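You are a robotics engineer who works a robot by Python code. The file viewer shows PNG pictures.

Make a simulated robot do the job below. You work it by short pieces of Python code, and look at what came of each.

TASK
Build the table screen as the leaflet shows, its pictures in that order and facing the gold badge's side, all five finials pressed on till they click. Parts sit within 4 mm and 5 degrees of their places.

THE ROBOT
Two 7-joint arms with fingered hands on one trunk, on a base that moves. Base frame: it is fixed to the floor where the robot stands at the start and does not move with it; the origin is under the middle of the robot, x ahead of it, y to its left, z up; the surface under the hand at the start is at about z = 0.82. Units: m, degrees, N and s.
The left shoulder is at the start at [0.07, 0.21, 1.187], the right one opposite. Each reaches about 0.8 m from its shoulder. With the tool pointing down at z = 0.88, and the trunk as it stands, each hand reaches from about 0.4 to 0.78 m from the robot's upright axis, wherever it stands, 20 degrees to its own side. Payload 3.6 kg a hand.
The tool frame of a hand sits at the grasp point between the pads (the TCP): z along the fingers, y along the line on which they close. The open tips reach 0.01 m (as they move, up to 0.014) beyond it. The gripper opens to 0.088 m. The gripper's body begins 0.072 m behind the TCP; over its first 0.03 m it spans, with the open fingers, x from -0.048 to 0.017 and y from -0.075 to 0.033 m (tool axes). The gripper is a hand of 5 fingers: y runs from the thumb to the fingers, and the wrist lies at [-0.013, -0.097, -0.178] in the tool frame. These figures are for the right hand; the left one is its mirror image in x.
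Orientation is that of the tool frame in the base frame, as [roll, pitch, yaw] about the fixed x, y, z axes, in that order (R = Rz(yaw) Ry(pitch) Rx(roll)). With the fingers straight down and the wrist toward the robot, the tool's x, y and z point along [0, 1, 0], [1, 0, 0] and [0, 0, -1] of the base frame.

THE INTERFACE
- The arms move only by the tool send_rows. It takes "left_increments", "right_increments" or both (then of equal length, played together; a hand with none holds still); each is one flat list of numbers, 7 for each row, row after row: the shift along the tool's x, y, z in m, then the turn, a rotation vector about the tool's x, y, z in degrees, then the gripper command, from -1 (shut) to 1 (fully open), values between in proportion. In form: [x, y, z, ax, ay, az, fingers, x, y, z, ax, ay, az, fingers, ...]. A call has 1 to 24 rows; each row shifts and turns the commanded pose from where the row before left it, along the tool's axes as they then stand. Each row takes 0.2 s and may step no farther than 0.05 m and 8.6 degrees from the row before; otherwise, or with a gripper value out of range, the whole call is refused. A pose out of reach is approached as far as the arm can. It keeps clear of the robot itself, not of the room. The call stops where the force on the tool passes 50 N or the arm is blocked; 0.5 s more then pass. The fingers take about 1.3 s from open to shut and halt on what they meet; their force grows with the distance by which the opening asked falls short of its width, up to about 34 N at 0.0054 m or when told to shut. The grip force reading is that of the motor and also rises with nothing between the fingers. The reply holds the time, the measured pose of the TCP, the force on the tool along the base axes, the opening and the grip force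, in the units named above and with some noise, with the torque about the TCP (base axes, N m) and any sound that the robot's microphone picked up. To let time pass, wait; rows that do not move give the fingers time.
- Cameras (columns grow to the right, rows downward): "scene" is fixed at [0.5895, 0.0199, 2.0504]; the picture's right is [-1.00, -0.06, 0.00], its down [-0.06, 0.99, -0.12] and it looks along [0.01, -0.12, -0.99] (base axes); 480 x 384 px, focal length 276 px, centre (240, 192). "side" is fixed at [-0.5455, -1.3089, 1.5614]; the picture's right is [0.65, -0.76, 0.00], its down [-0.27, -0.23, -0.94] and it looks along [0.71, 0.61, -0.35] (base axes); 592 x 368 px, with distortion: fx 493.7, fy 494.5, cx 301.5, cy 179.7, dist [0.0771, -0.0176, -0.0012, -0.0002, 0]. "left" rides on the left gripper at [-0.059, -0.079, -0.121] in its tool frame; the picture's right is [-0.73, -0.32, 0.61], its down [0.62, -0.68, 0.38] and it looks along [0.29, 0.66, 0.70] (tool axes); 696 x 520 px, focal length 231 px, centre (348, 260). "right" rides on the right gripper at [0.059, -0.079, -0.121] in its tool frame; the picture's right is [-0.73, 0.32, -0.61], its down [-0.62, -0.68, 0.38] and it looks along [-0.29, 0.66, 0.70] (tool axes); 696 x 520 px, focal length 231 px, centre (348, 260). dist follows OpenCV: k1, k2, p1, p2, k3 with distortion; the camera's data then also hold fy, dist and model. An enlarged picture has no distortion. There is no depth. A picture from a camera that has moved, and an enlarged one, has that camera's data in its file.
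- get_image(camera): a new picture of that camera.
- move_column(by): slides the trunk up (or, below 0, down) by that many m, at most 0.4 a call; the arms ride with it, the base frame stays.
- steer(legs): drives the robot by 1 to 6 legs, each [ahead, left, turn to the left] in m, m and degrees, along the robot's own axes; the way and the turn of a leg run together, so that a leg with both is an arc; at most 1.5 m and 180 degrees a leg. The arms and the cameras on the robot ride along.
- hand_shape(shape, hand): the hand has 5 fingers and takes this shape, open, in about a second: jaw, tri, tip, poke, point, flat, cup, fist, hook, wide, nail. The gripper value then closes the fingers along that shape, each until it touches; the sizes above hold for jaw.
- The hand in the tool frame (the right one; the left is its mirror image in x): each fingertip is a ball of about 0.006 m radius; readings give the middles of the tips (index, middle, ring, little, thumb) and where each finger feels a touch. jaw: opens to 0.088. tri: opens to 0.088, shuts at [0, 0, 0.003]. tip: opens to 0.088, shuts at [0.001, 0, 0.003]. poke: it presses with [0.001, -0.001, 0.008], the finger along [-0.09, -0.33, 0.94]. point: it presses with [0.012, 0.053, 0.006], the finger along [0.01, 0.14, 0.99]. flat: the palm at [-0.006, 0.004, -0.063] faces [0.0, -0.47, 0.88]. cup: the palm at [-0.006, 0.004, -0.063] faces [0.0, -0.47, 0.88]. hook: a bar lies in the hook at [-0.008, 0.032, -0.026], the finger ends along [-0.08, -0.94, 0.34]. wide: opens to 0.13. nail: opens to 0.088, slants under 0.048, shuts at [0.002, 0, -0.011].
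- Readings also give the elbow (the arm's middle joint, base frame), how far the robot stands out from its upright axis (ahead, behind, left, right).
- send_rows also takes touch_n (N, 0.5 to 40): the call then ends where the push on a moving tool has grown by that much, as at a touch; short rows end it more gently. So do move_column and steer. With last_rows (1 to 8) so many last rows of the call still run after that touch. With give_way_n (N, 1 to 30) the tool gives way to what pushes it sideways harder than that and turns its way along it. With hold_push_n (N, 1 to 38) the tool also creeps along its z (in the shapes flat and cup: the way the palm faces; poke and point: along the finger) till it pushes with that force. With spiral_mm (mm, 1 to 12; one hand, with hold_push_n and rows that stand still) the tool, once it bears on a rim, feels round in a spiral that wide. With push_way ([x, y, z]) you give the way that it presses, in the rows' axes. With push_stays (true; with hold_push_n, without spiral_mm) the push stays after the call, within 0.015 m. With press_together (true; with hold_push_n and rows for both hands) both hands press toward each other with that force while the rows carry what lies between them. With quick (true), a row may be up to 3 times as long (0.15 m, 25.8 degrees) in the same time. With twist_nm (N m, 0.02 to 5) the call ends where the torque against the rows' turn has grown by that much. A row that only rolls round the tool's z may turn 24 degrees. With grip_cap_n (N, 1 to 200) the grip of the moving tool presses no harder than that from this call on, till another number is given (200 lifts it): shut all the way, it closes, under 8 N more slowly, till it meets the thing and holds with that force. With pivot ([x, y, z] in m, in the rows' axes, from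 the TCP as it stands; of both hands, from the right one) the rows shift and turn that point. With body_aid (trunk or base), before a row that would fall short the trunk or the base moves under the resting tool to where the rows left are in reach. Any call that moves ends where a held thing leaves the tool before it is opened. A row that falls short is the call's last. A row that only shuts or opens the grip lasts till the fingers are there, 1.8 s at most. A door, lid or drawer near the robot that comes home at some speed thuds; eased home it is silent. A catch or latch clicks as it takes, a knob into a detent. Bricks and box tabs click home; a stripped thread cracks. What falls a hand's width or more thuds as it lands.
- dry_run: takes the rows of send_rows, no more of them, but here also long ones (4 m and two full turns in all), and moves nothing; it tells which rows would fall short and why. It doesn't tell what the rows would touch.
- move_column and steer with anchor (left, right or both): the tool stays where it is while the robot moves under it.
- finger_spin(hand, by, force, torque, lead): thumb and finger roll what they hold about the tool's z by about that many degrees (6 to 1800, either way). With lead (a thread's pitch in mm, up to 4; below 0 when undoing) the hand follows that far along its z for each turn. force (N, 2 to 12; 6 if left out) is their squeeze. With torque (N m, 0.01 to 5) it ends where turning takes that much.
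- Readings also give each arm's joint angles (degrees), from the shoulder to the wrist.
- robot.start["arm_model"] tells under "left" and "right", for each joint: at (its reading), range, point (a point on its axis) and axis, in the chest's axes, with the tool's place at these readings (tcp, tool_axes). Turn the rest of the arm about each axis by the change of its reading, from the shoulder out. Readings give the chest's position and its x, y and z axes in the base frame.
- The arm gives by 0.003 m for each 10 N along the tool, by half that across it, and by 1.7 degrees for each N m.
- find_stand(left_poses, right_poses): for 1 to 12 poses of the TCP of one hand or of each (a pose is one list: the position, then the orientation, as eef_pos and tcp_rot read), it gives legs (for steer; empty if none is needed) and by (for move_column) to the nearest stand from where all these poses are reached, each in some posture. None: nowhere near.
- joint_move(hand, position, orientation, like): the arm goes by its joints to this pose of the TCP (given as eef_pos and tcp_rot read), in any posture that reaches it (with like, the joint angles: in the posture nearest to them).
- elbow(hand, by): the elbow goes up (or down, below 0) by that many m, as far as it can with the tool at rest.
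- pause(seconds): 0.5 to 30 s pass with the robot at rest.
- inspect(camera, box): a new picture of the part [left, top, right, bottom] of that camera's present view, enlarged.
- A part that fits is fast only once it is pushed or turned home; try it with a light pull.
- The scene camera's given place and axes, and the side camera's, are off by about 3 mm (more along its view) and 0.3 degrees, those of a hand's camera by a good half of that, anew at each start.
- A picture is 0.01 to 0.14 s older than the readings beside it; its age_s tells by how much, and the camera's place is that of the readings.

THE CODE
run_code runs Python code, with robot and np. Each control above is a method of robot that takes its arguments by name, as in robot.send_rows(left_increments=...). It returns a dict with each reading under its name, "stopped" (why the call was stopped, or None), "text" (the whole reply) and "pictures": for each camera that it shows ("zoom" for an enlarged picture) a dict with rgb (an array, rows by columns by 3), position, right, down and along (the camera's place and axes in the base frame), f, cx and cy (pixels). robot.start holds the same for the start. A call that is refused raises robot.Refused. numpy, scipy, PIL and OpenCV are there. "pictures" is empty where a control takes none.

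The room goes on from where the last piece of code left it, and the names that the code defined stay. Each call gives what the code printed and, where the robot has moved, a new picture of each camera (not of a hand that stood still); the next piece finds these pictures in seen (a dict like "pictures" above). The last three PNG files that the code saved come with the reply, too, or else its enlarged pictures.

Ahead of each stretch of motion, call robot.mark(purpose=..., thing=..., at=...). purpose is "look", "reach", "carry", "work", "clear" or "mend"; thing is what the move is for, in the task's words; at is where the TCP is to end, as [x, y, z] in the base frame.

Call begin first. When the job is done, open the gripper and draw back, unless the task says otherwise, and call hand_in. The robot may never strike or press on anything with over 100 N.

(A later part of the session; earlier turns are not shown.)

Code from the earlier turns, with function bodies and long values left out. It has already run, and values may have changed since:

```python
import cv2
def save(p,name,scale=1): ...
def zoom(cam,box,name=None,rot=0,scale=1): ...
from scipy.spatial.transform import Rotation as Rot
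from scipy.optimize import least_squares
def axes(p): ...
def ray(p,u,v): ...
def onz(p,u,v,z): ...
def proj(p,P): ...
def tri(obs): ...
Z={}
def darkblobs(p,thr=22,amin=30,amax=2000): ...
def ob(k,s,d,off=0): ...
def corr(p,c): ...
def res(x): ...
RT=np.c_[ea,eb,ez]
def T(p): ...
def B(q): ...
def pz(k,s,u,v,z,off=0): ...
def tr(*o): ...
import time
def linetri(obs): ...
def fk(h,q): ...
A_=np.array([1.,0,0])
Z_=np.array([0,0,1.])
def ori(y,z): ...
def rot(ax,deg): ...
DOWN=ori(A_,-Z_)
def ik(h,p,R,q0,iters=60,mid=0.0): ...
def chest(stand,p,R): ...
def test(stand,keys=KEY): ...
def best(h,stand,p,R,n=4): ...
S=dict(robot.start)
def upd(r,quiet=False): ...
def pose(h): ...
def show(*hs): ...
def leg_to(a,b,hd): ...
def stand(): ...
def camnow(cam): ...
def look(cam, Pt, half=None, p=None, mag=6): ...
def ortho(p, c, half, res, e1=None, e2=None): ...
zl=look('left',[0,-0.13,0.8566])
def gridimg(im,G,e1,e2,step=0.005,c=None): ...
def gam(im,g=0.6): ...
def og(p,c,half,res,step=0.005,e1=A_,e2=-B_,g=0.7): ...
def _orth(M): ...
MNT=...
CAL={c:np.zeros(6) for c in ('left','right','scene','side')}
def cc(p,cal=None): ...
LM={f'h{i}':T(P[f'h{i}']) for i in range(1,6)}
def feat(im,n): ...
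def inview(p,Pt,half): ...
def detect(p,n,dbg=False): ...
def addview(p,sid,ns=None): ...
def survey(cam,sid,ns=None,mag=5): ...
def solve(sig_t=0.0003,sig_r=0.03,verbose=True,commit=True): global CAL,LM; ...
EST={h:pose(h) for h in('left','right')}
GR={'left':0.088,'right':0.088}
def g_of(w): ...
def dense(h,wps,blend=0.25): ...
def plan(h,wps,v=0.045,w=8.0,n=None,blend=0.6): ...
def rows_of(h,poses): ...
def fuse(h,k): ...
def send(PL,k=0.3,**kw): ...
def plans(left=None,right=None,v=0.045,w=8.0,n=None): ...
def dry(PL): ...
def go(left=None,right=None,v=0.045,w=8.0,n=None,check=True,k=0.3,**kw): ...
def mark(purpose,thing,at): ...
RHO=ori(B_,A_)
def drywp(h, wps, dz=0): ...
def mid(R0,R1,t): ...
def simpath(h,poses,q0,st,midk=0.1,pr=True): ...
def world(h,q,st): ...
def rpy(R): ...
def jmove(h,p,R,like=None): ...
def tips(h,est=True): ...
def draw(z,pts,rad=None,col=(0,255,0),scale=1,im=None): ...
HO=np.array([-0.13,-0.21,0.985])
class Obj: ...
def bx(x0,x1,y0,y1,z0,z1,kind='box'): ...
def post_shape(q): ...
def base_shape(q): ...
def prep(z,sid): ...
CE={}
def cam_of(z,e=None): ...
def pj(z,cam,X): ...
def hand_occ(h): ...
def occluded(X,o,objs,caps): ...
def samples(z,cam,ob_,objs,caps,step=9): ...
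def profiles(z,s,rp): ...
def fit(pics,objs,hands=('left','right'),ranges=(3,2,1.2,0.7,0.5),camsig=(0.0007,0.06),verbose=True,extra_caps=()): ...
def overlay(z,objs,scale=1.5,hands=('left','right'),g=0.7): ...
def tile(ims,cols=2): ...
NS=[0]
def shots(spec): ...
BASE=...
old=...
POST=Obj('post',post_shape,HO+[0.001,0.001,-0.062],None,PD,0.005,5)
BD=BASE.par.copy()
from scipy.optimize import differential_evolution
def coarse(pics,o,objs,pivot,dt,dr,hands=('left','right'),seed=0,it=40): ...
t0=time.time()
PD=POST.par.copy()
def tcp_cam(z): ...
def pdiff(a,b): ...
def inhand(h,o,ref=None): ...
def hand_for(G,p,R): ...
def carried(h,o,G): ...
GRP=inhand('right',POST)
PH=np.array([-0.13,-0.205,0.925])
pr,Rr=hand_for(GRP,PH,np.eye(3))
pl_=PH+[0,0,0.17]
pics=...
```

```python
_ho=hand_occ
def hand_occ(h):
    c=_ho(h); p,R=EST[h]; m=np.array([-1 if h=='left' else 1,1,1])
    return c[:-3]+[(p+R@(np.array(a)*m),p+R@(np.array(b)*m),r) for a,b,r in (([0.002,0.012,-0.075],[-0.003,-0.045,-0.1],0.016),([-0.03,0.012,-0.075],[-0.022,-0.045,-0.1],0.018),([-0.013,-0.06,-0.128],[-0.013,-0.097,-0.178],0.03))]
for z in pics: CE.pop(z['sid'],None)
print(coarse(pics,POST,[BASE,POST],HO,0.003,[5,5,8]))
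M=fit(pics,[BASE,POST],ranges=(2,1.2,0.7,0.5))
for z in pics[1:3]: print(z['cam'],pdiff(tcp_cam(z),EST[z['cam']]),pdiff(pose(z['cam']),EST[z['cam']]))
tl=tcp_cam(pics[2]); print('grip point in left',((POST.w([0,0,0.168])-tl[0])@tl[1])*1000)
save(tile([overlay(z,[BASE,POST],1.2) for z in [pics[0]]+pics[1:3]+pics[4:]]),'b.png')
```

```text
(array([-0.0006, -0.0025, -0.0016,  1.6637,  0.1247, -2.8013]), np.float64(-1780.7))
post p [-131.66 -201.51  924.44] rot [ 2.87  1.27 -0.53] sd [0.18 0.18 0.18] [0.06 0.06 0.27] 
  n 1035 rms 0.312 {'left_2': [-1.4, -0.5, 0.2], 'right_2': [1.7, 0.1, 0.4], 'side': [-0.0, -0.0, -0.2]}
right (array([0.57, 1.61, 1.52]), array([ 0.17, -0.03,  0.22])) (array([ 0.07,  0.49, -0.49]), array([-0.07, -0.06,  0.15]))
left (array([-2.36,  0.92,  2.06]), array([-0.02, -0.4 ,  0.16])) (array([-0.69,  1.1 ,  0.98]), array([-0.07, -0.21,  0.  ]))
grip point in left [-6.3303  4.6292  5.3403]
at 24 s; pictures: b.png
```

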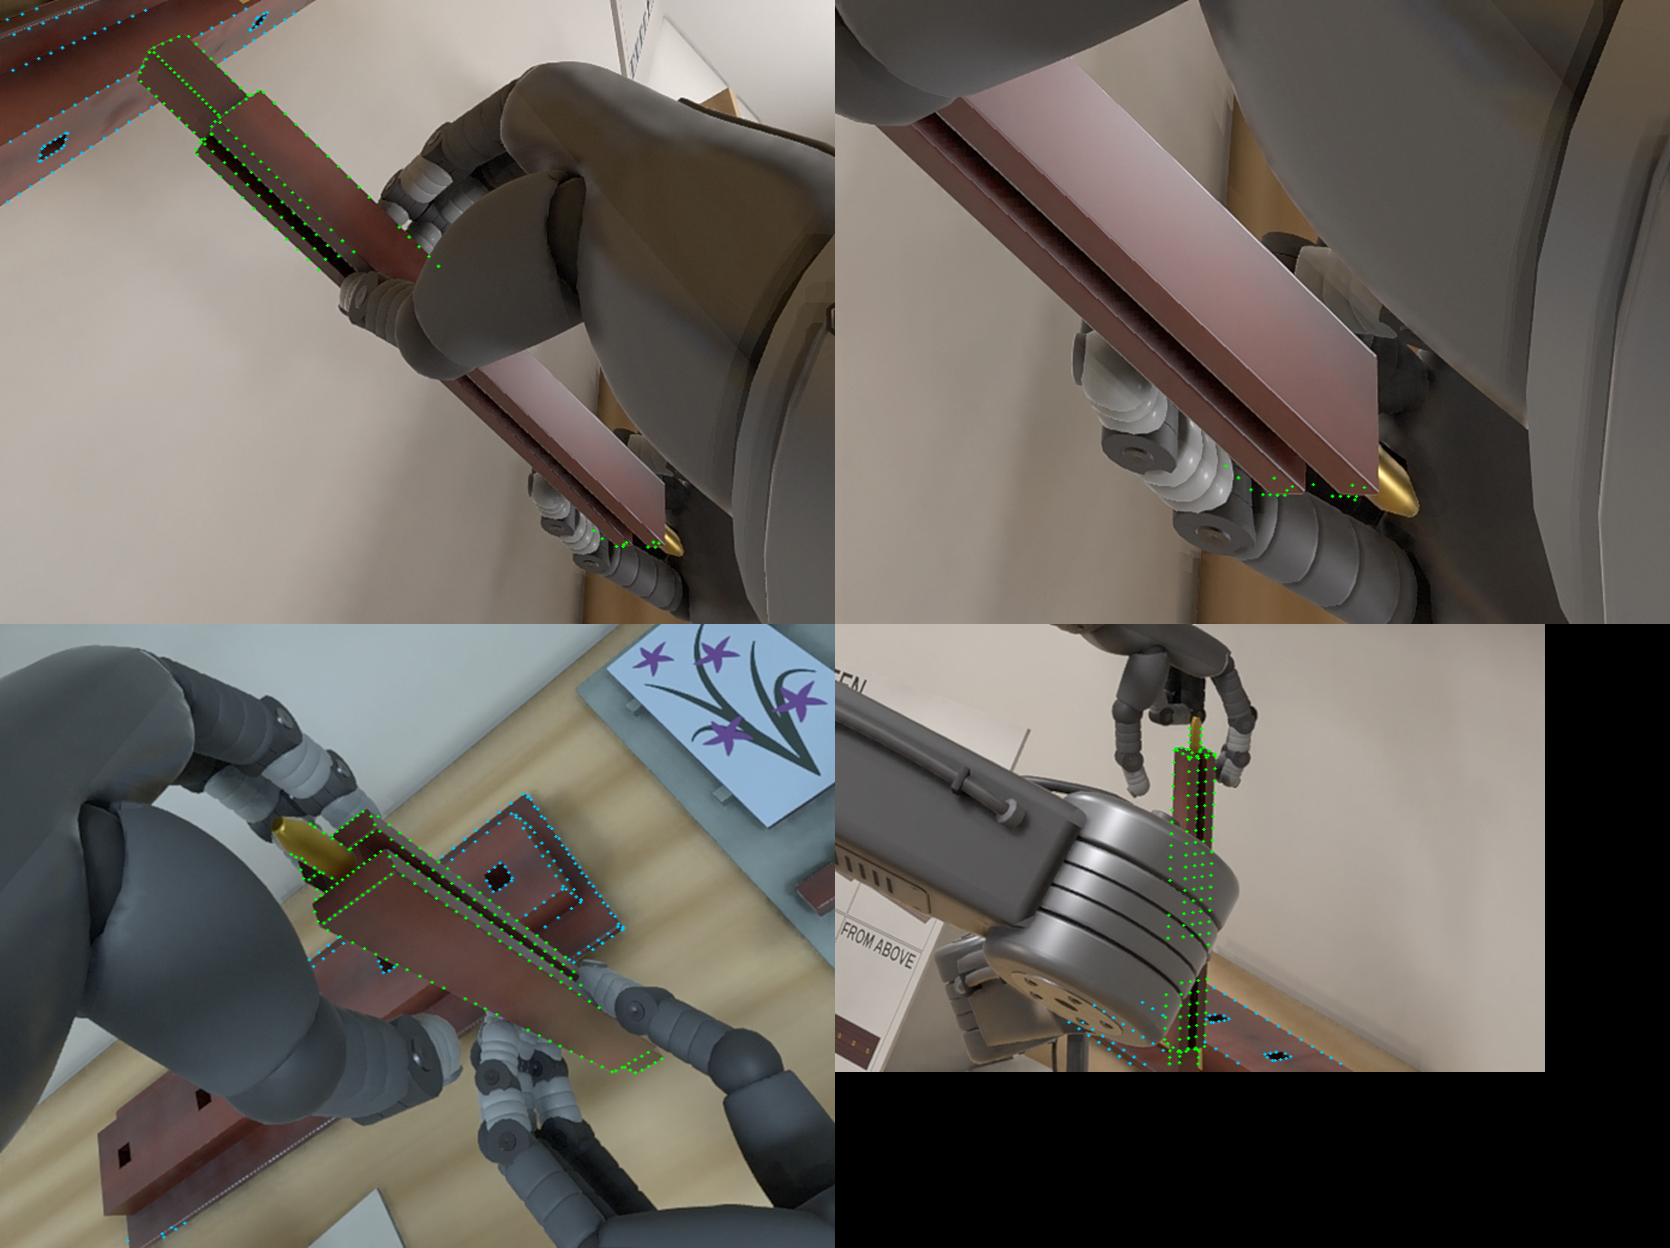

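```python
CAMLOG=[]
def logcam(pics):
    seen_=set()
    for z in pics:
        if z['cam'] in('left','right') and z['sid'] not in seen_ and z['sid'] in CE:
            seen_.add(z['sid']); CAMLOG.append((z['cam'],cam_of(z),cam_of(z,-CAL[z['cam']]),pose(z['cam']),EST[z['cam']]))
logcam(pics)
def rel(h,ref,tgt):
    # command that takes the true pose ref to tgt
    p,R=EST[h]; return p+(tgt[0]-ref[0]),tgt[1]@ref[1].T@R
tg=(POST.w([0,0,0.170])+[0.0005,0,0],POST.R@DOWN)
p,R=rel('left',tl,tg); print(p)
r=go(left=[(p,R,0.032)],v=0.005,k=0)
r=send({'left':[(p,R,0.0)]*2},k=0); show(); print(S['left_fingertips'])
r=send({'right':[(EST['right'][0],EST['right'][1],0.045)]},k=0); show(); print(S['left_fingertips'])
```

```text
[-0.1251 -0.211   1.0921]
  >> right_touch [[0.0099, 0.0131, 0.0022], [-0.0093, 0.0106, 0.0011], [-0.0231, 0.01, -0.0011], [-0.0357, 0.0107, -0.0073], [0.0006, -0.0078, 0.0]]
  >> left joints allow a turn about the tool's z of [110.0, -40.0]
  >> left_mean force [0.06, -0.03, 0.01]
  >> left_touch [[-0.0021, -0.0028, 0.0014], [0.0074, 0.0113, 0.0045], None, None, [0.0016, -0.0062, 0.0017]]
  >> right_mean force [0.02, -0.09, -0.72]
  >> right_touch [[0.0059, 0.0132, 0.0018], [-0.0093, 0.0117, 0.0018], [-0.0233, 0.0095, -0.0013], [-0.0339, 0.0103, -0.008], [0.0007, -0.0076, 0.0001]]
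  >> left joints allow a turn about the tool's z of [110.0, -40.0]
left p [-0.127  -0.2108  1.0927] y [ 1.    -0.013 -0.028] z [-0.027  0.046 -0.999] w 0.0088 gf 25.5 F [-1.5 -0.2  0.8] q [ 106    1 -109   86   71  -67   82] el [-0.34  0.05  1.35]
right p [-0.1309 -0.2078  0.9846] y [-0.079  0.989 -0.126] z [ 0.994  0.07  -0.081] w 0.0166 gf 34.0 F [ 0.1  0.4 -1.5] q [ 56  50 -99 114 -49 -41  20] el [-0.37 -0.57  1.15]
[[-0.0062, -0.0019, 0.0007], [0.008, 0.0148, 0.0045], [0.0206, -0.0065, -0.0478], [0.0295, -0.0073, -0.0543], [0.0002, -0.0107, 0.0019]]
  >> left_mean force [0.19, -0.5, 0.13]
  >> left_touch [None, [0.0077, 0.0138, 0.0045], None, None, [0.0003, -0.0035, 0.0008]]
  >> right_mean force [-0.26, 0.28, -0.21]
  >> right joints allow a turn about the tool's z of [200.0, -100.0]
left p [-0.1268 -0.2105  1.0925] y [ 1.    -0.013 -0.028] z [-0.027  0.046 -0.999] w 0.004 gf 34.0 F [-0.2  0.2 -0.9] q [ 106    1 -109   86   71  -67   82] el [-0.34  0.05  1.35]
right p [-0.131  -0.208   0.9848] y [-0.079  0.989 -0.122] z [ 0.994  0.07  -0.08 ] w 0.0444 gf 0.0 F [-0.3  0.2 -0.1] q [ 56  50 -99 114 -49 -41  21] el [-0.36 -0.57  1.15]
[[-0.0047, -0.0054, -0.0011], [0.0081, 0.0172, 0.0059], [0.0207, -0.005, -0.0555], [0.0316, -0.0054, -0.0586], [0.0008, -0.0061, 0.0012]]
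at 28 s; pictures: scene, right, left, side
```

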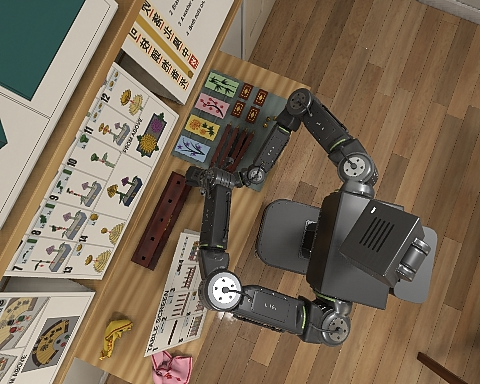

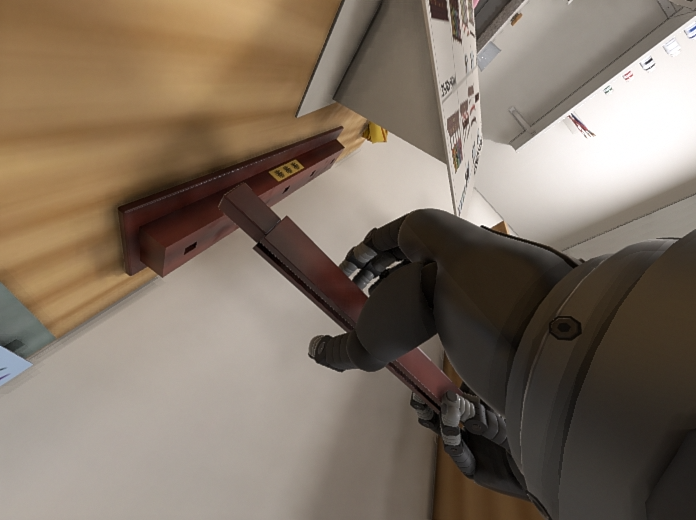

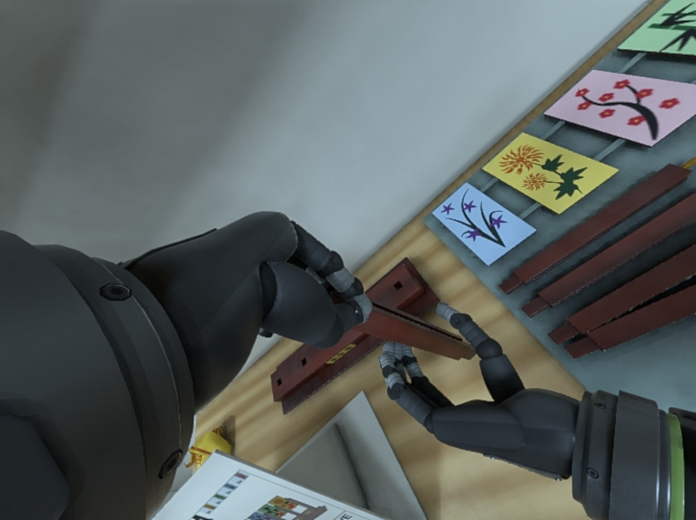

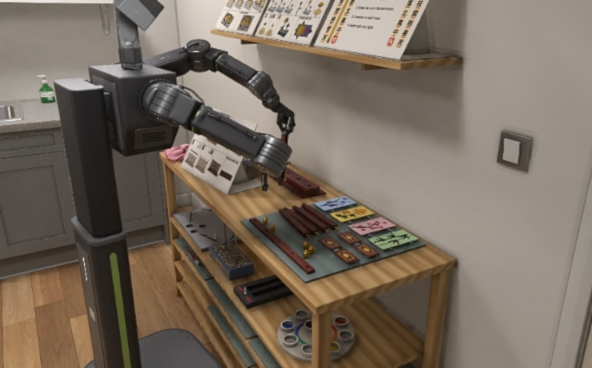

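```python
pics=shots([('right',HO+[0,0,0.02],1.8),('right',PH+[0,0,0.17],4),('left',PH+[0,0,0.12],2.5),('side',PH+[0,0,0.12],5),('side',PH+[0,0,0.17],10)])
print(coarse(pics,POST,[BASE,POST],POST.w([0,0,0.168]),[0.008,0.014,0.004],[9,9,25]))
M=fit(pics,[BASE,POST],ranges=(2,1.2,0.7,0.5))
tl=tcp_cam(pics[2]); print('grip point in left',((POST.w([0,0,0.168])-tl[0])@tl[1])*1000)
save(tile([overlay(z,[BASE,POST],1.2) for z in pics[:3]+pics[4:]]),'b.png')
```

```text
(array([ 0.0078,  0.0118, -0.0036, -7.7513,  8.3973, 11.1093]), np.float64(-1202.2))
post p [-147.46 -214.47  924.63] rot [-4.16  9.61 10.18] sd [0.2  0.19 0.17] [0.11 0.1  0.34] 
  n 844 rms 0.296 {'left_3': [0.4, -0.5, -0.4], 'right_3': [0.8, 0.3, 1.4], 'side': [0.1, -0.2, -0.1]}
grip point in left [9.7939 6.0714 4.4257]
at 28 s; pictures: b.png
```

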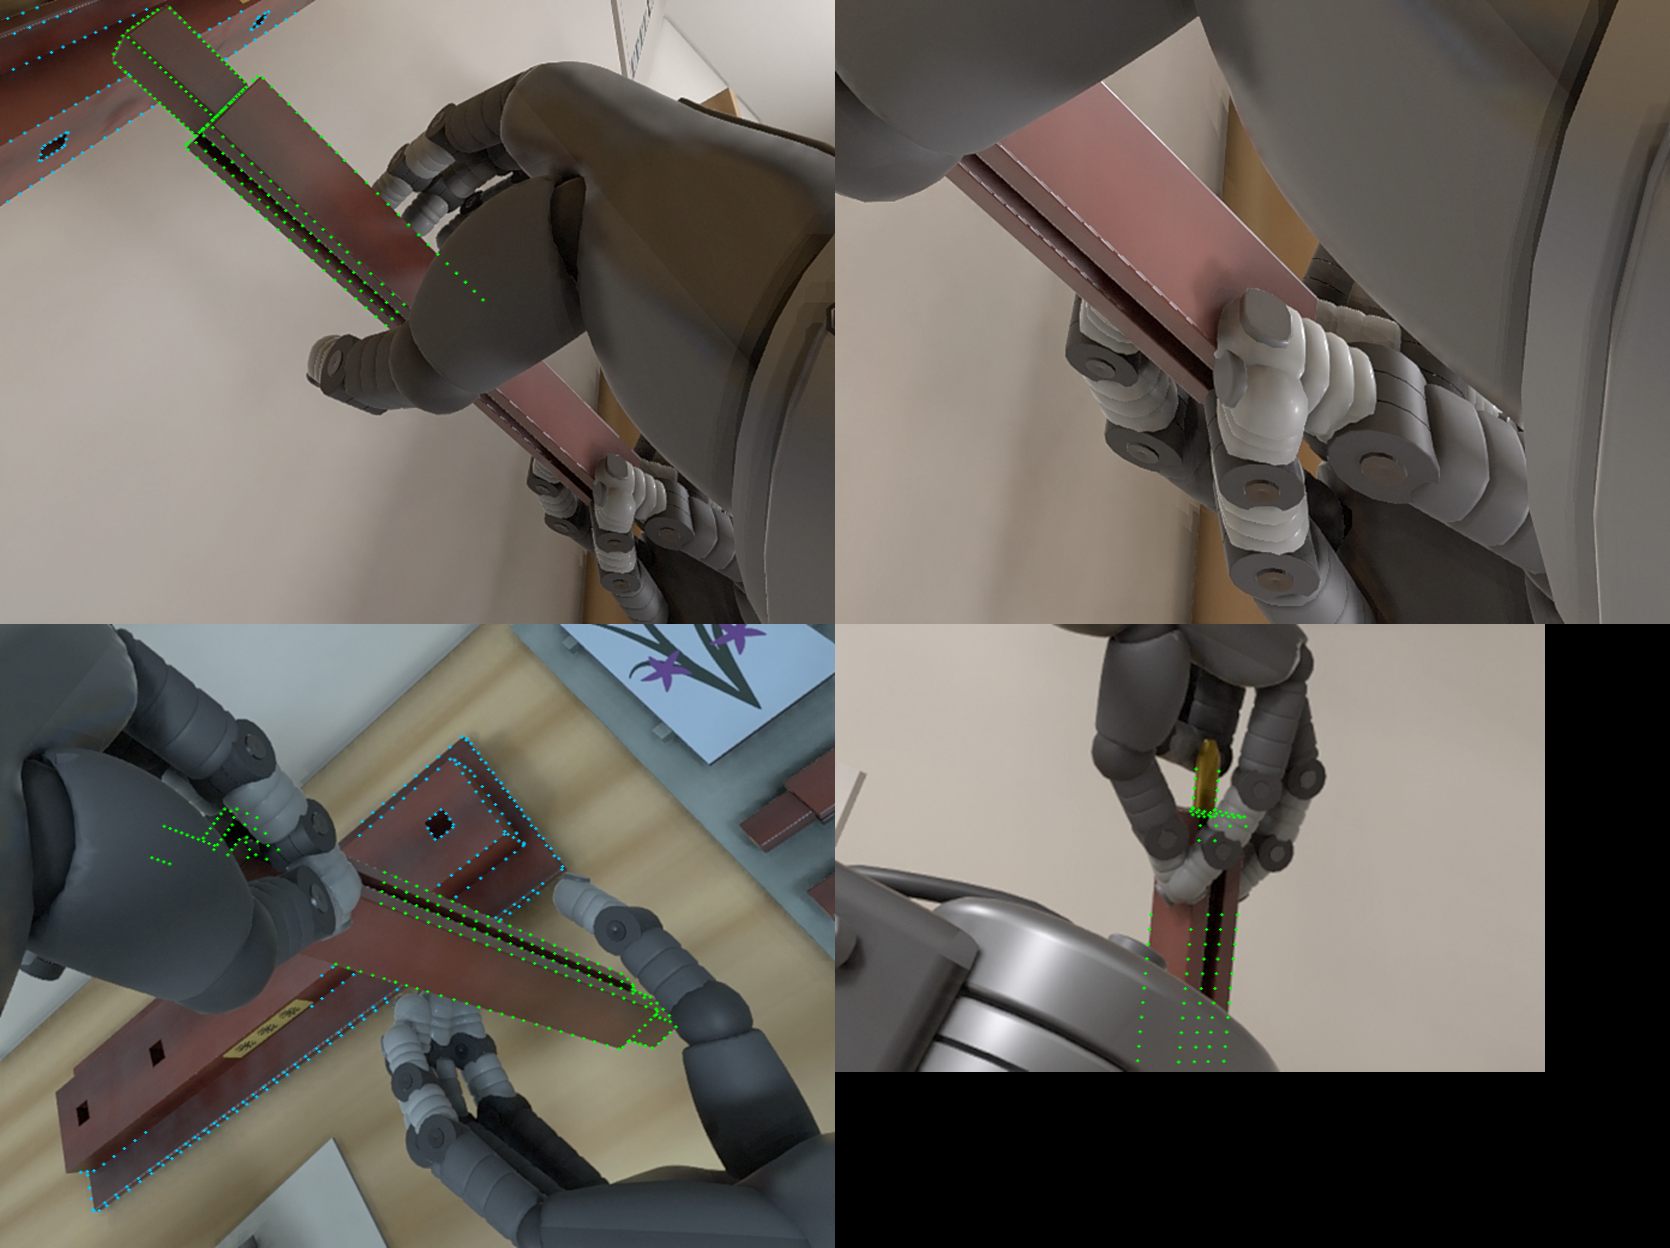

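```python
logcam(pics)
trc=pose('right')
tg=(POST.w([-0.002,0,0.0605]),POST.R@RHO); print(tg[0],pdiff(tg,EST['right']))
mark('mend','post',tg[0])
r=go(right=[(tg[0]-[0.0005,0.001,0.001],tg[1],0.036)],v=0.005,w=5,k=0)
r=send({'right':[(EST['right'][0],EST['right'][1],0.0)]*2},k=0,grip_cap_n=12); show(); print(S['right_fingertips'],S['left_fingertips'])
pics=shots([('right',HO+[0,0,0.02],1.8),('left',PH+[0,0,0.08],2.5),('side',PH+[0,0,0.12],5)])
print(coarse(pics,POST,[BASE,POST],POST.w([0,0,0.168]),0.003,[4,4,12]))
M=fit(pics,[BASE,POST],ranges=(2,1.2,0.7,0.5))
save(tile([overlay(z,[BASE,POST],1.2) for z in pics]),'b.png')
```

```text
[-0.1398 -0.2096  0.9845] (array([-8.54, -1.02, -0.83]), array([2.95, 5.66, 5.57]))
  >> left_touch [None, [0.0078, 0.0143, 0.004], None, None, [-0.0003, -0.0027, 0.0007]]
  >> right joints allow a turn about the tool's z of [220.0, -130.0]
  >> left_mean force [0.22, -0.35, -0.14]
  >> left_touch [None, [0.0081, 0.0143, 0.0045], None, None, [0.0002, -0.0039, 0.0014]]
  >> right_mean force [-0.27, 0.49, 0.08]
  >> right_touch [[0.0058, 0.0081, 0.0029], [-0.0087, 0.0079, 0.0032], [-0.0229, 0.0076, 0.0001], [-0.0366, 0.0084, -0.005], [0.0004, -0.0117, 0.0018]]
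  >> right joints allow a turn about the tool's z of [220.0, -130.0]
left p [-0.1266 -0.2107  1.0924] y [ 1.    -0.014 -0.028] z [-0.027  0.046 -0.999] w 0.0044 gf 23.8 F [ 0.8 -0.7  0.4] q [ 106    1 -109   86   71  -67   82] el [-0.34  0.05  1.35]
right p [-0.1402 -0.2106  0.9821] y [-0.184  0.981 -0.065] z [ 0.971  0.171 -0.167] w 0.012 gf 11.6 F [-0.   0.9 -0.3] q [ 56  54 -98 115 -52 -32  28] el [-0.38 -0.59  1.16]
[[0.0062, 0.0113, 0.0028], [-0.0096, 0.0107, 0.0042], [-0.0229, 0.0124, 0.0002], [-0.0365, 0.0091, -0.01], [-0.0007, -0.0152, 0.0024]] [[-0.0047, -0.0054, -0.0011], [0.0079, 0.0154, 0.0043], [0.0215, -0.0033, -0.0551], [0.0313, -0.004, -0.0599], [0.0012, -0.0071, 0.0007]]
(array([-0.0015, -0.0029, -0.0023, -0.985 , -0.581 , -0.8861]), np.float64(-849.6))
post p [-147.29 -220.01  922.65] rot [-4.67  8.82  8.17] sd [0.26 0.3  0.25] [0.16 0.14 0.51] 
  n 618 rms 0.342 {'left_4': [0.3, -0.4, -0.2], 'right_4': [0.4, 0.5, -0.4], 'side': [0.3, -0.4, -0.2]}
at 31 s; pictures: scene, right, side, b.png
```

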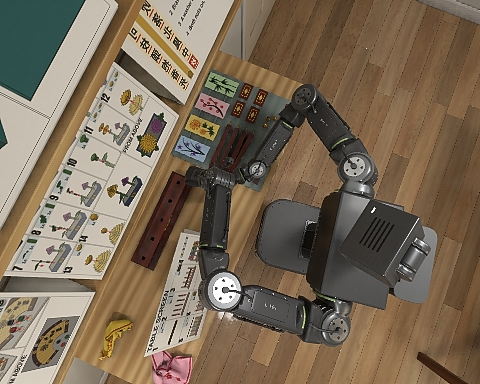

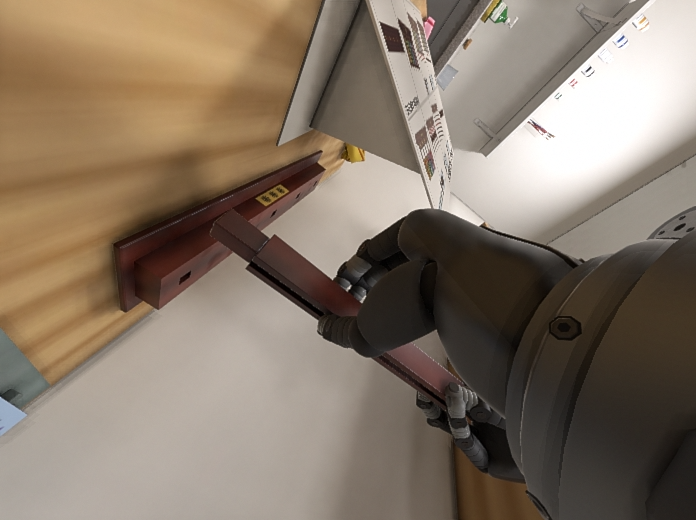

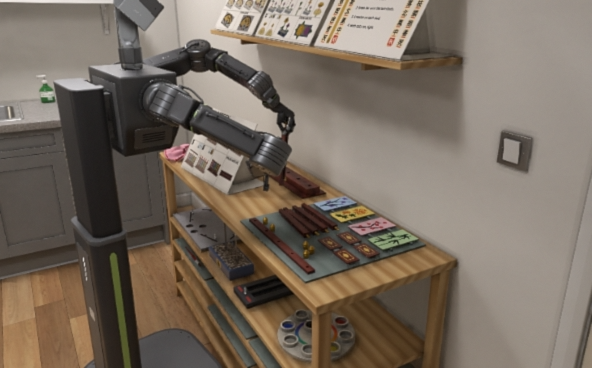

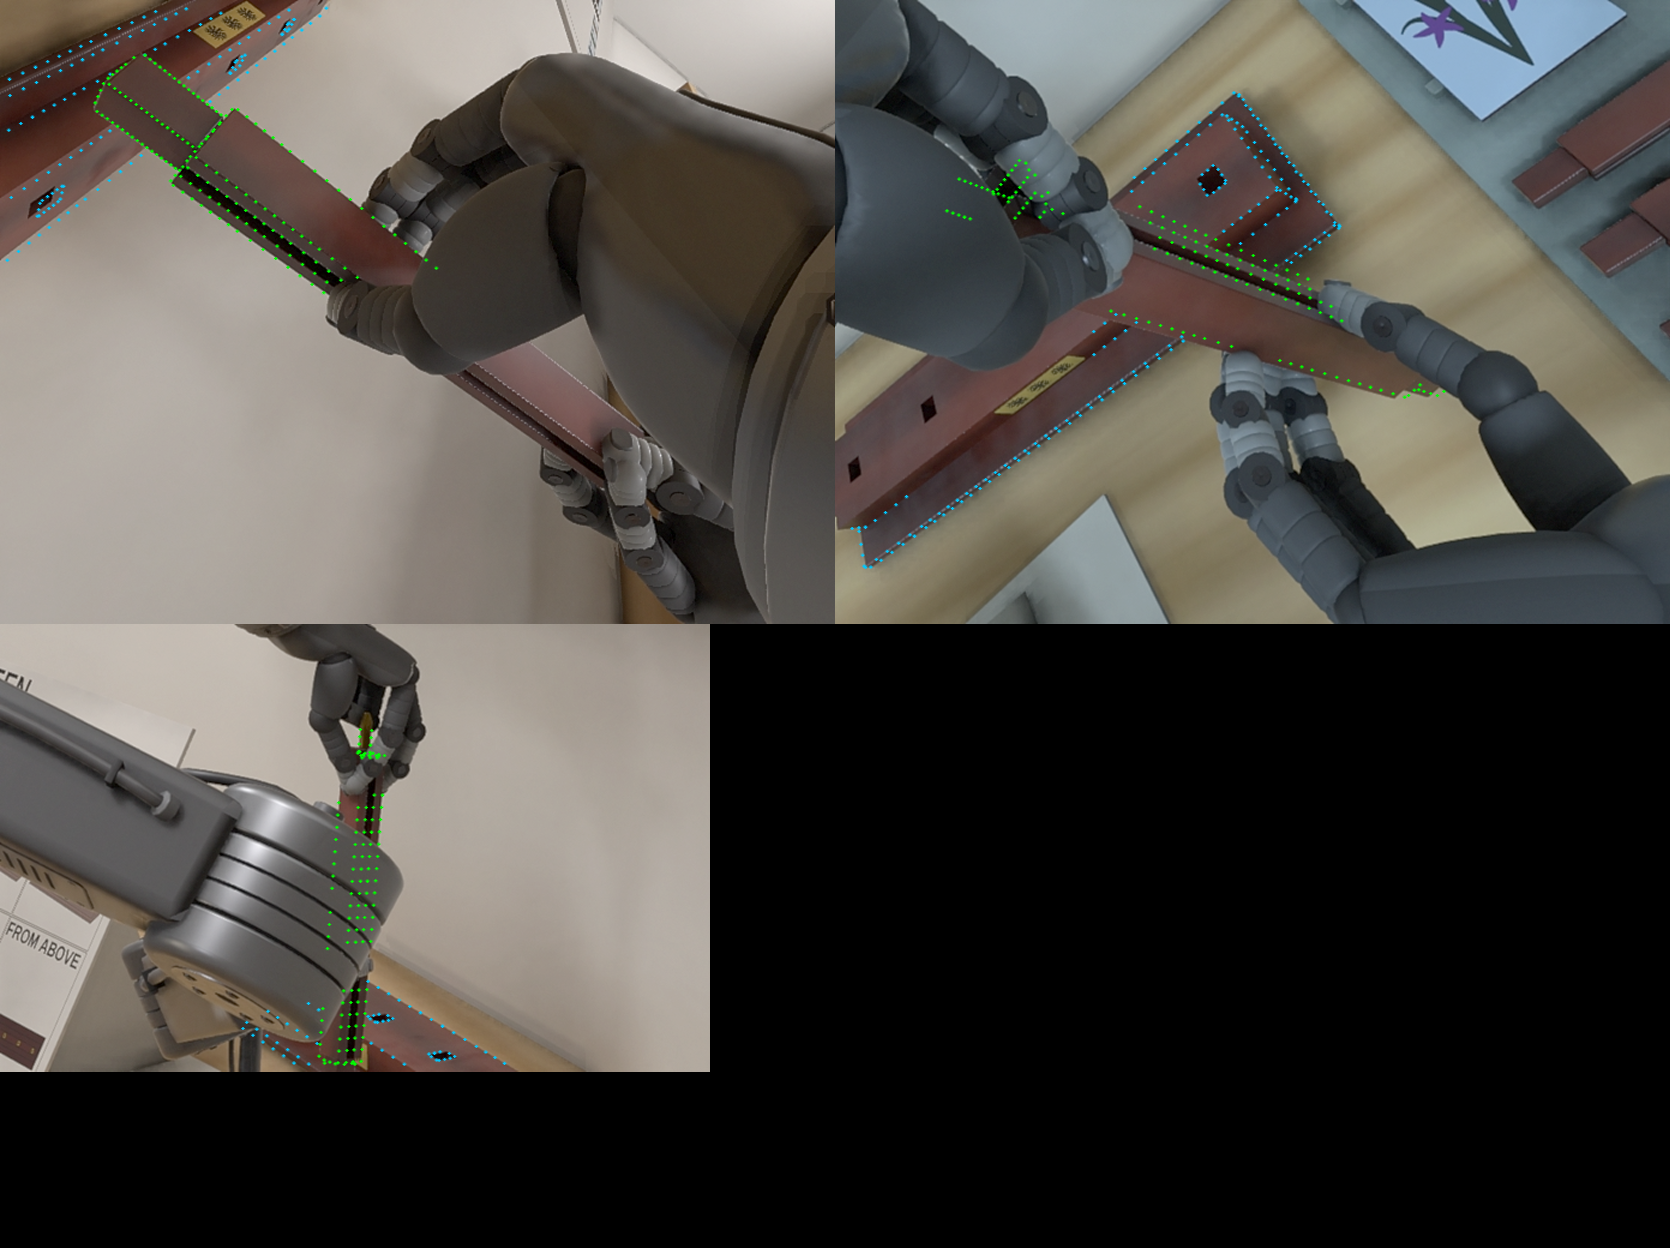

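```python
GRP=((np.array([-0.147,-0.2165,0.9235])-EST['right'][0])@EST['right'][1],EST['right'][1].T@POST.R)
pr,Rr=hand_for(GRP,PH,np.eye(3))
mark('mend','post',PH+[0,0,0.17])
r=send({'left':[(EST['left'][0],EST['left'][1],0.06)]},k=0)
r=go(left=[(PH+[0.002,0.0,0.225],DOWN,0.07)],right=[(pr,Rr)],v=0.02,w=5); 
r=upd(robot.hand_shape(shape='tip',hand='left')); GR['left']=0.088; show(); print(S['left_fingertips'],S['right_fingertips'])
carried('right',POST,GRP)
def locate(pics,objs,hands=('left','right')):
    # place the hand cameras on the fixed things only
    fixed=[o for o in objs if o.st is None]
    keep=[(o,o.st,getattr(o,'hide',False)) for o in objs if o.st is not None]
    for o,_,_ in keep: o.st=None;o.hide=True
    try: fit(pics,objs,hands,ranges=(4,2.5,1.2,0.6),verbose=False)
    finally:
        for o,s_,h_ in keep: o.st=s_;o.hide=h_
pics=shots([('right',HO+[0,0,0.02],1.8),('right',[0,-0.1,0.85],2.5),('left',PH+[0,0,0.08],2.2),('side',PH+[0,0,0.12],5)])
locate(pics,[BASE,POST])
print(coarse(pics,POST,[BASE,POST],HO,0.004,[7,7,12]))
M=fit(pics,[BASE,POST],ranges=(2,1.2,0.7,0.5))
for z in pics[1:3]: print(z['cam'],pdiff(tcp_cam(z),EST[z['cam']]),pdiff(pose(z['cam']),EST[z['cam']]))
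save(tile([overlay(z,[BASE,POST],1.2) for z in pics]),'b.png')
```

```text
>> left_mean force [-0.11, -0.8, -0.1]
  >> right_mean force [0.15, 0.67, 0.05]
  >> right_touch [[0.0063, 0.0097, 0.0027], [-0.0081, 0.0084, 0.0032], [-0.0231, 0.0071, 0.0003], [-0.0347, 0.006, -0.0056], [0.001, -0.0119, 0.0016]]
  >> left joints allow a turn about the tool's z of [110.0, -40.0]
  >> right_touch [[0.0063, 0.0087, 0.0035], [-0.0075, 0.0075, 0.0028], [-0.0234, 0.0066, 0.0002], [-0.0352, 0.0064, -0.0053], [0.0006, -0.012, 0.0028]]
  >> left joints allow a turn about the tool's z of [110.0, -50.0]
  >> right joints allow a turn about the tool's z of [170.0, -120.0]
  >> right_touch [[0.0056, 0.0086, 0.0029], [-0.0081, 0.0076, 0.0031], [-0.023, 0.0061, 0.0001], [-0.0354, 0.0056, -0.005], [0.0013, -0.0118, 0.0035]]
left p [-0.1281 -0.2045  1.152 ] y [ 1.    -0.003  0.002] z [ 0.002 -0.002 -1.   ] w 0.0841 gf 0.1 F [-0.6 -0.4 -0.1] q [ 112    5 -105   89   75  -69   81] el [-0.35  0.07  1.38]
right p [-0.1317 -0.2038  0.9855] y [-0.038  0.999  0.011] z [ 0.999  0.038 -0.012] w 0.0098 gf 12.1 F [-1.  -0.1 -0.5] q [ 50  48 -96 111 -62 -46  31] el [-0.37 -0.56  1.12]
[[-0.0007, 0.0459, 0.0027], [0.0069, -0.0026, -0.0379], [0.0211, -0.0054, -0.0468], [0.0315, -0.0058, -0.0526], [-0.0003, -0.0492, 0.0011]] [[0.0044, 0.011, 0.0046], [-0.0091, 0.0107, 0.0035], [-0.0235, 0.0109, 0.0], [-0.034, 0.0064, -0.0103], [0.0007, -0.0149, 0.0024]]
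(array([ 0.0013, -0.0013,  0.0007,  4.0812,  1.4563,  2.1661]), np.float64(-1882.9))
post p [-130.36 -200.32  926.32] rot [4.67 1.41 1.36] sd [0.2  0.19 0.15] [0.07 0.07 0.32] 
  n 1172 rms 0.299 {'left_5': [0.3, -1.1, 0.3], 'right_5': [2.5, -0.0, 1.0], 'side': [-0.0, -0.1, -0.1]}
right (array([1.47, 1.68, 1.56]), array([0.22, 0.03, 0.12])) (array([ 0.3 ,  0.32, -0.04]), array([0.14, 0.01, 0.09]))
left (array([-1.18,  0.92,  1.72]), array([-0.02, -0.21, -0.06])) (array([-0.09,  0.3 ,  1.34]), array([-0.07, -0.07, -0.14]))
at 35 s; pictures: scene, right, left, side, b.png
```

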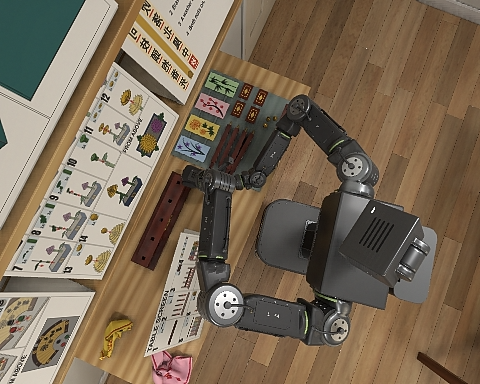

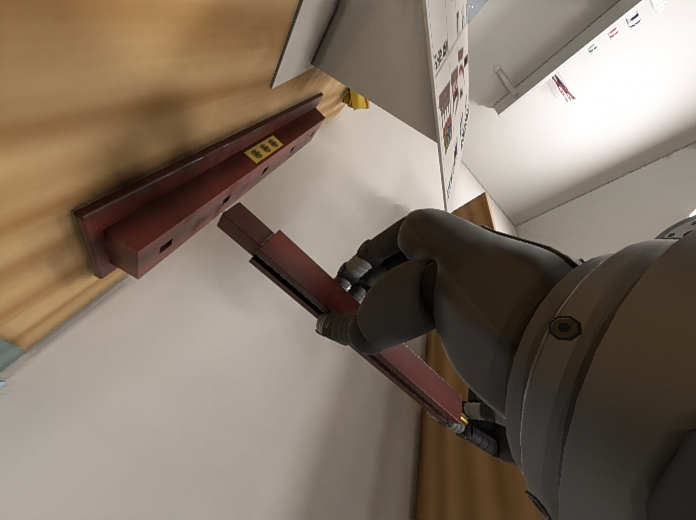

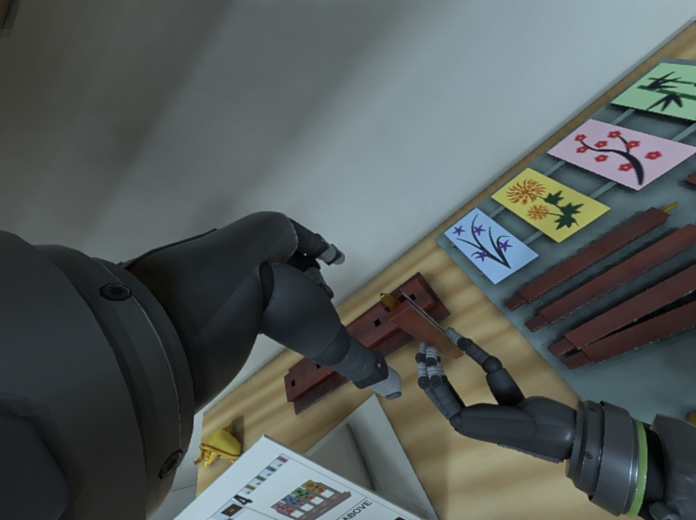

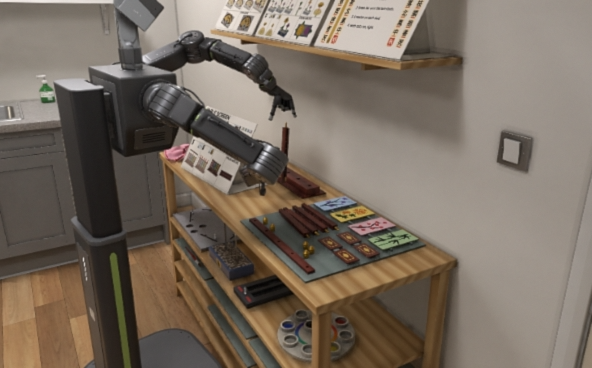

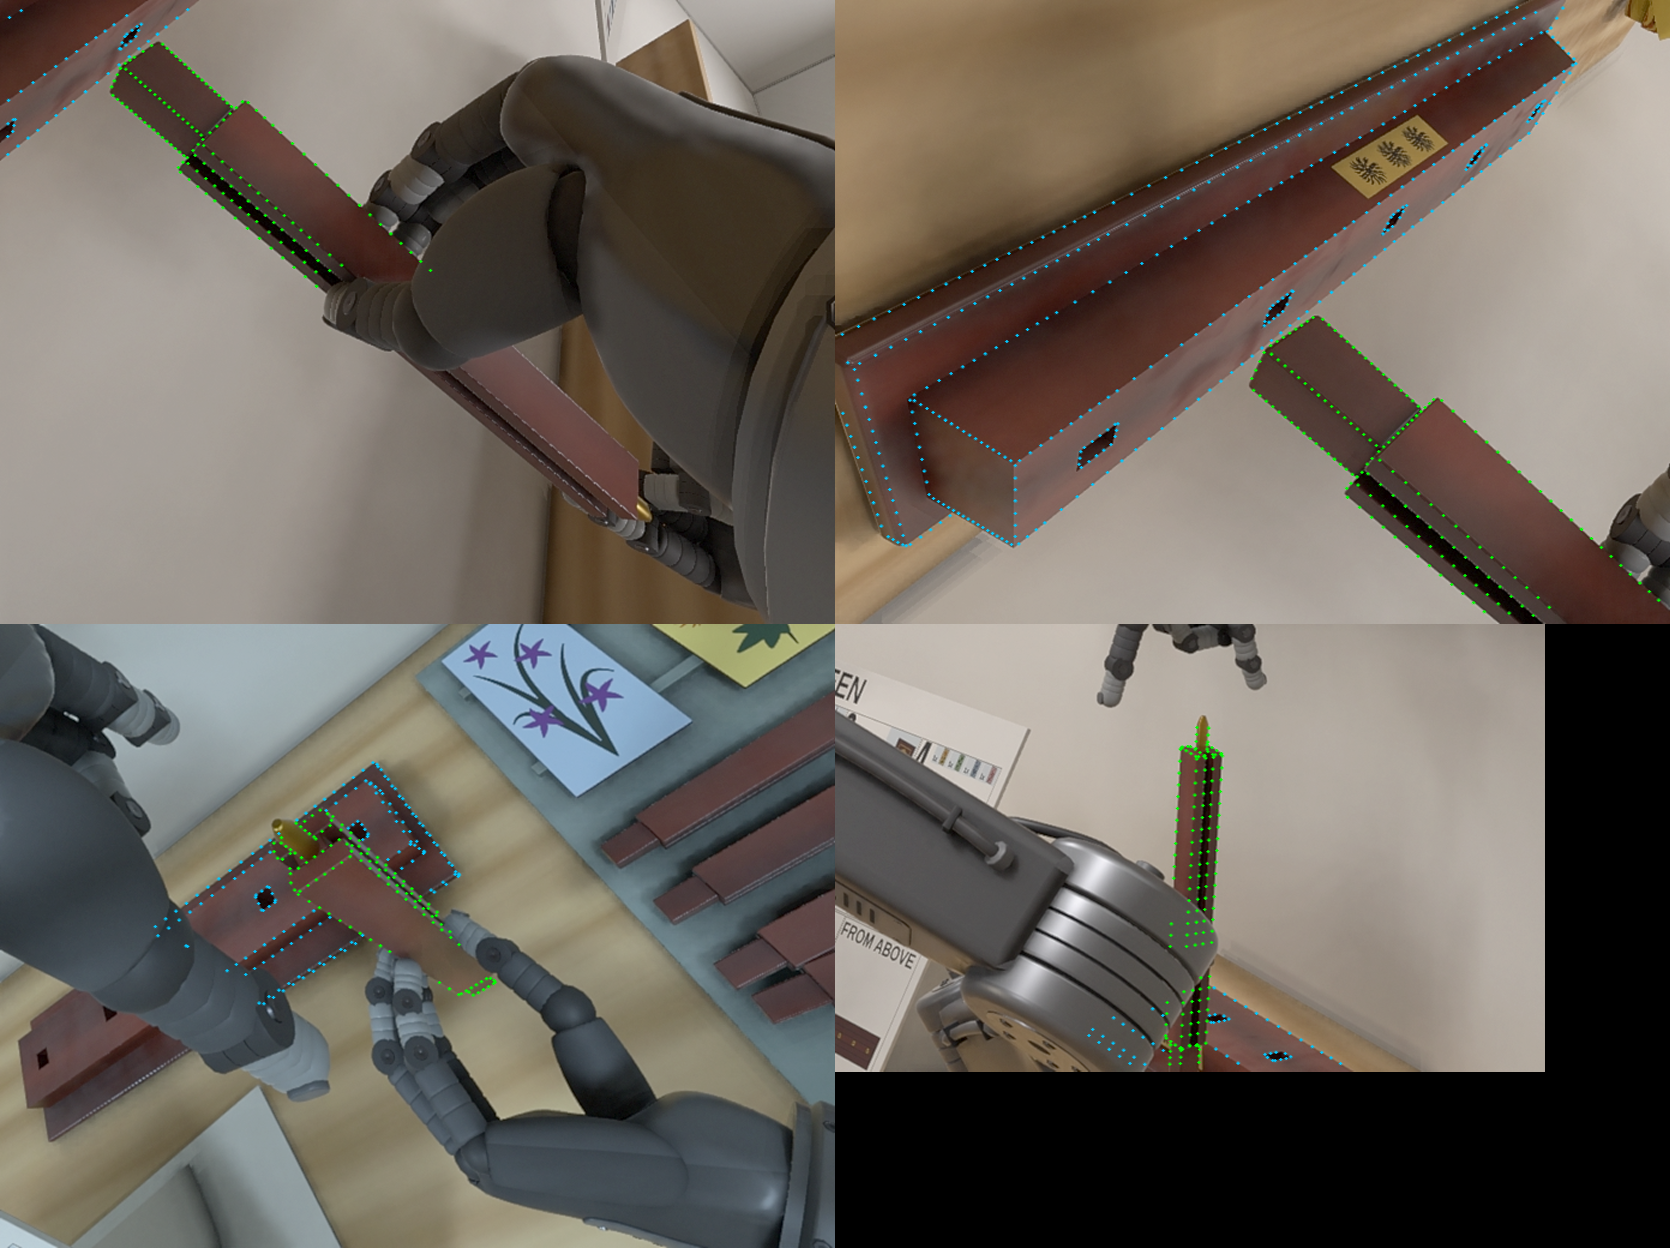

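```python
logcam(pics)
z=look('side',EST['left'][0]+[0,0,0.03],mag=10); save(draw(z,tips('left'),0.006,scale=2),'a.png')
GRP=inhand('right',POST); tl=tcp_cam(pics[2]); off=tl[0]-EST['left'][0]
PH2=POST.w([0,0,0.0605])-[0,0,0.0605]
pr,Rr=hand_for(GRP,PH2,rot(A_,-0.7))
pl_=PH2+[0,0.0015+0.0007,0.1894-0.012]-off
mark('reach','post',pl_)
PL=plans(right=[(pr,Rr)],left=[(pl_+[0,0,0.015],DOWN,0.04),(pl_,DOWN,0.032)],v=0.02)
PL['left']+=[(pl_,DOWN,0.0)]*2
r=send(PL,k=0); show(); print(S['left_fingertips'])
```

```text
>> left_mean force [0.28, 0.0, 0.19]
  >> left_touch [[-0.0007, 0.0084, 0.0027], None, None, None, [0.0001, -0.0082, 0.0016]]
  >> right_mean force [0.08, -0.08, -0.76]
  >> right_touch [[0.0044, 0.0092, 0.0033], [-0.0079, 0.008, 0.0036], [-0.0232, 0.0072, 0.0001], [-0.0346, 0.0055, -0.0049], [0.0015, -0.0114, 0.0025]]
  >> left joints allow a turn about the tool's z of [110.0, -50.0]
  >> right joints allow a turn about the tool's z of [170.0, -90.0]
left p [-0.1291 -0.2038  1.103 ] y [ 1.    -0.002 -0.   ] z [-0.    -0.002 -1.   ] w 0.0179 gf 29.9 F [1.1 0.9 0.4] q [ 107    4 -108   90   69  -67   85] el [-0.35  0.07  1.35]
right p [-0.1325 -0.2033  0.9846] y [-0.013  0.997 -0.082] z [1.    0.015 0.015] w 0.0113 gf 11.6 F [-0.5 -0.8 -1. ] q [ 51  47 -96 112 -57 -47  22] el [-0.37 -0.56  1.13]
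[[-0.0014, 0.0108, 0.0021], [0.0061, -0.0038, -0.0484], [0.0211, -0.0044, -0.0542], [0.0319, -0.0066, -0.0575], [0.0006, -0.0135, 0.0011]]
at 38 s; pictures: scene, right, left, side, a.png
```

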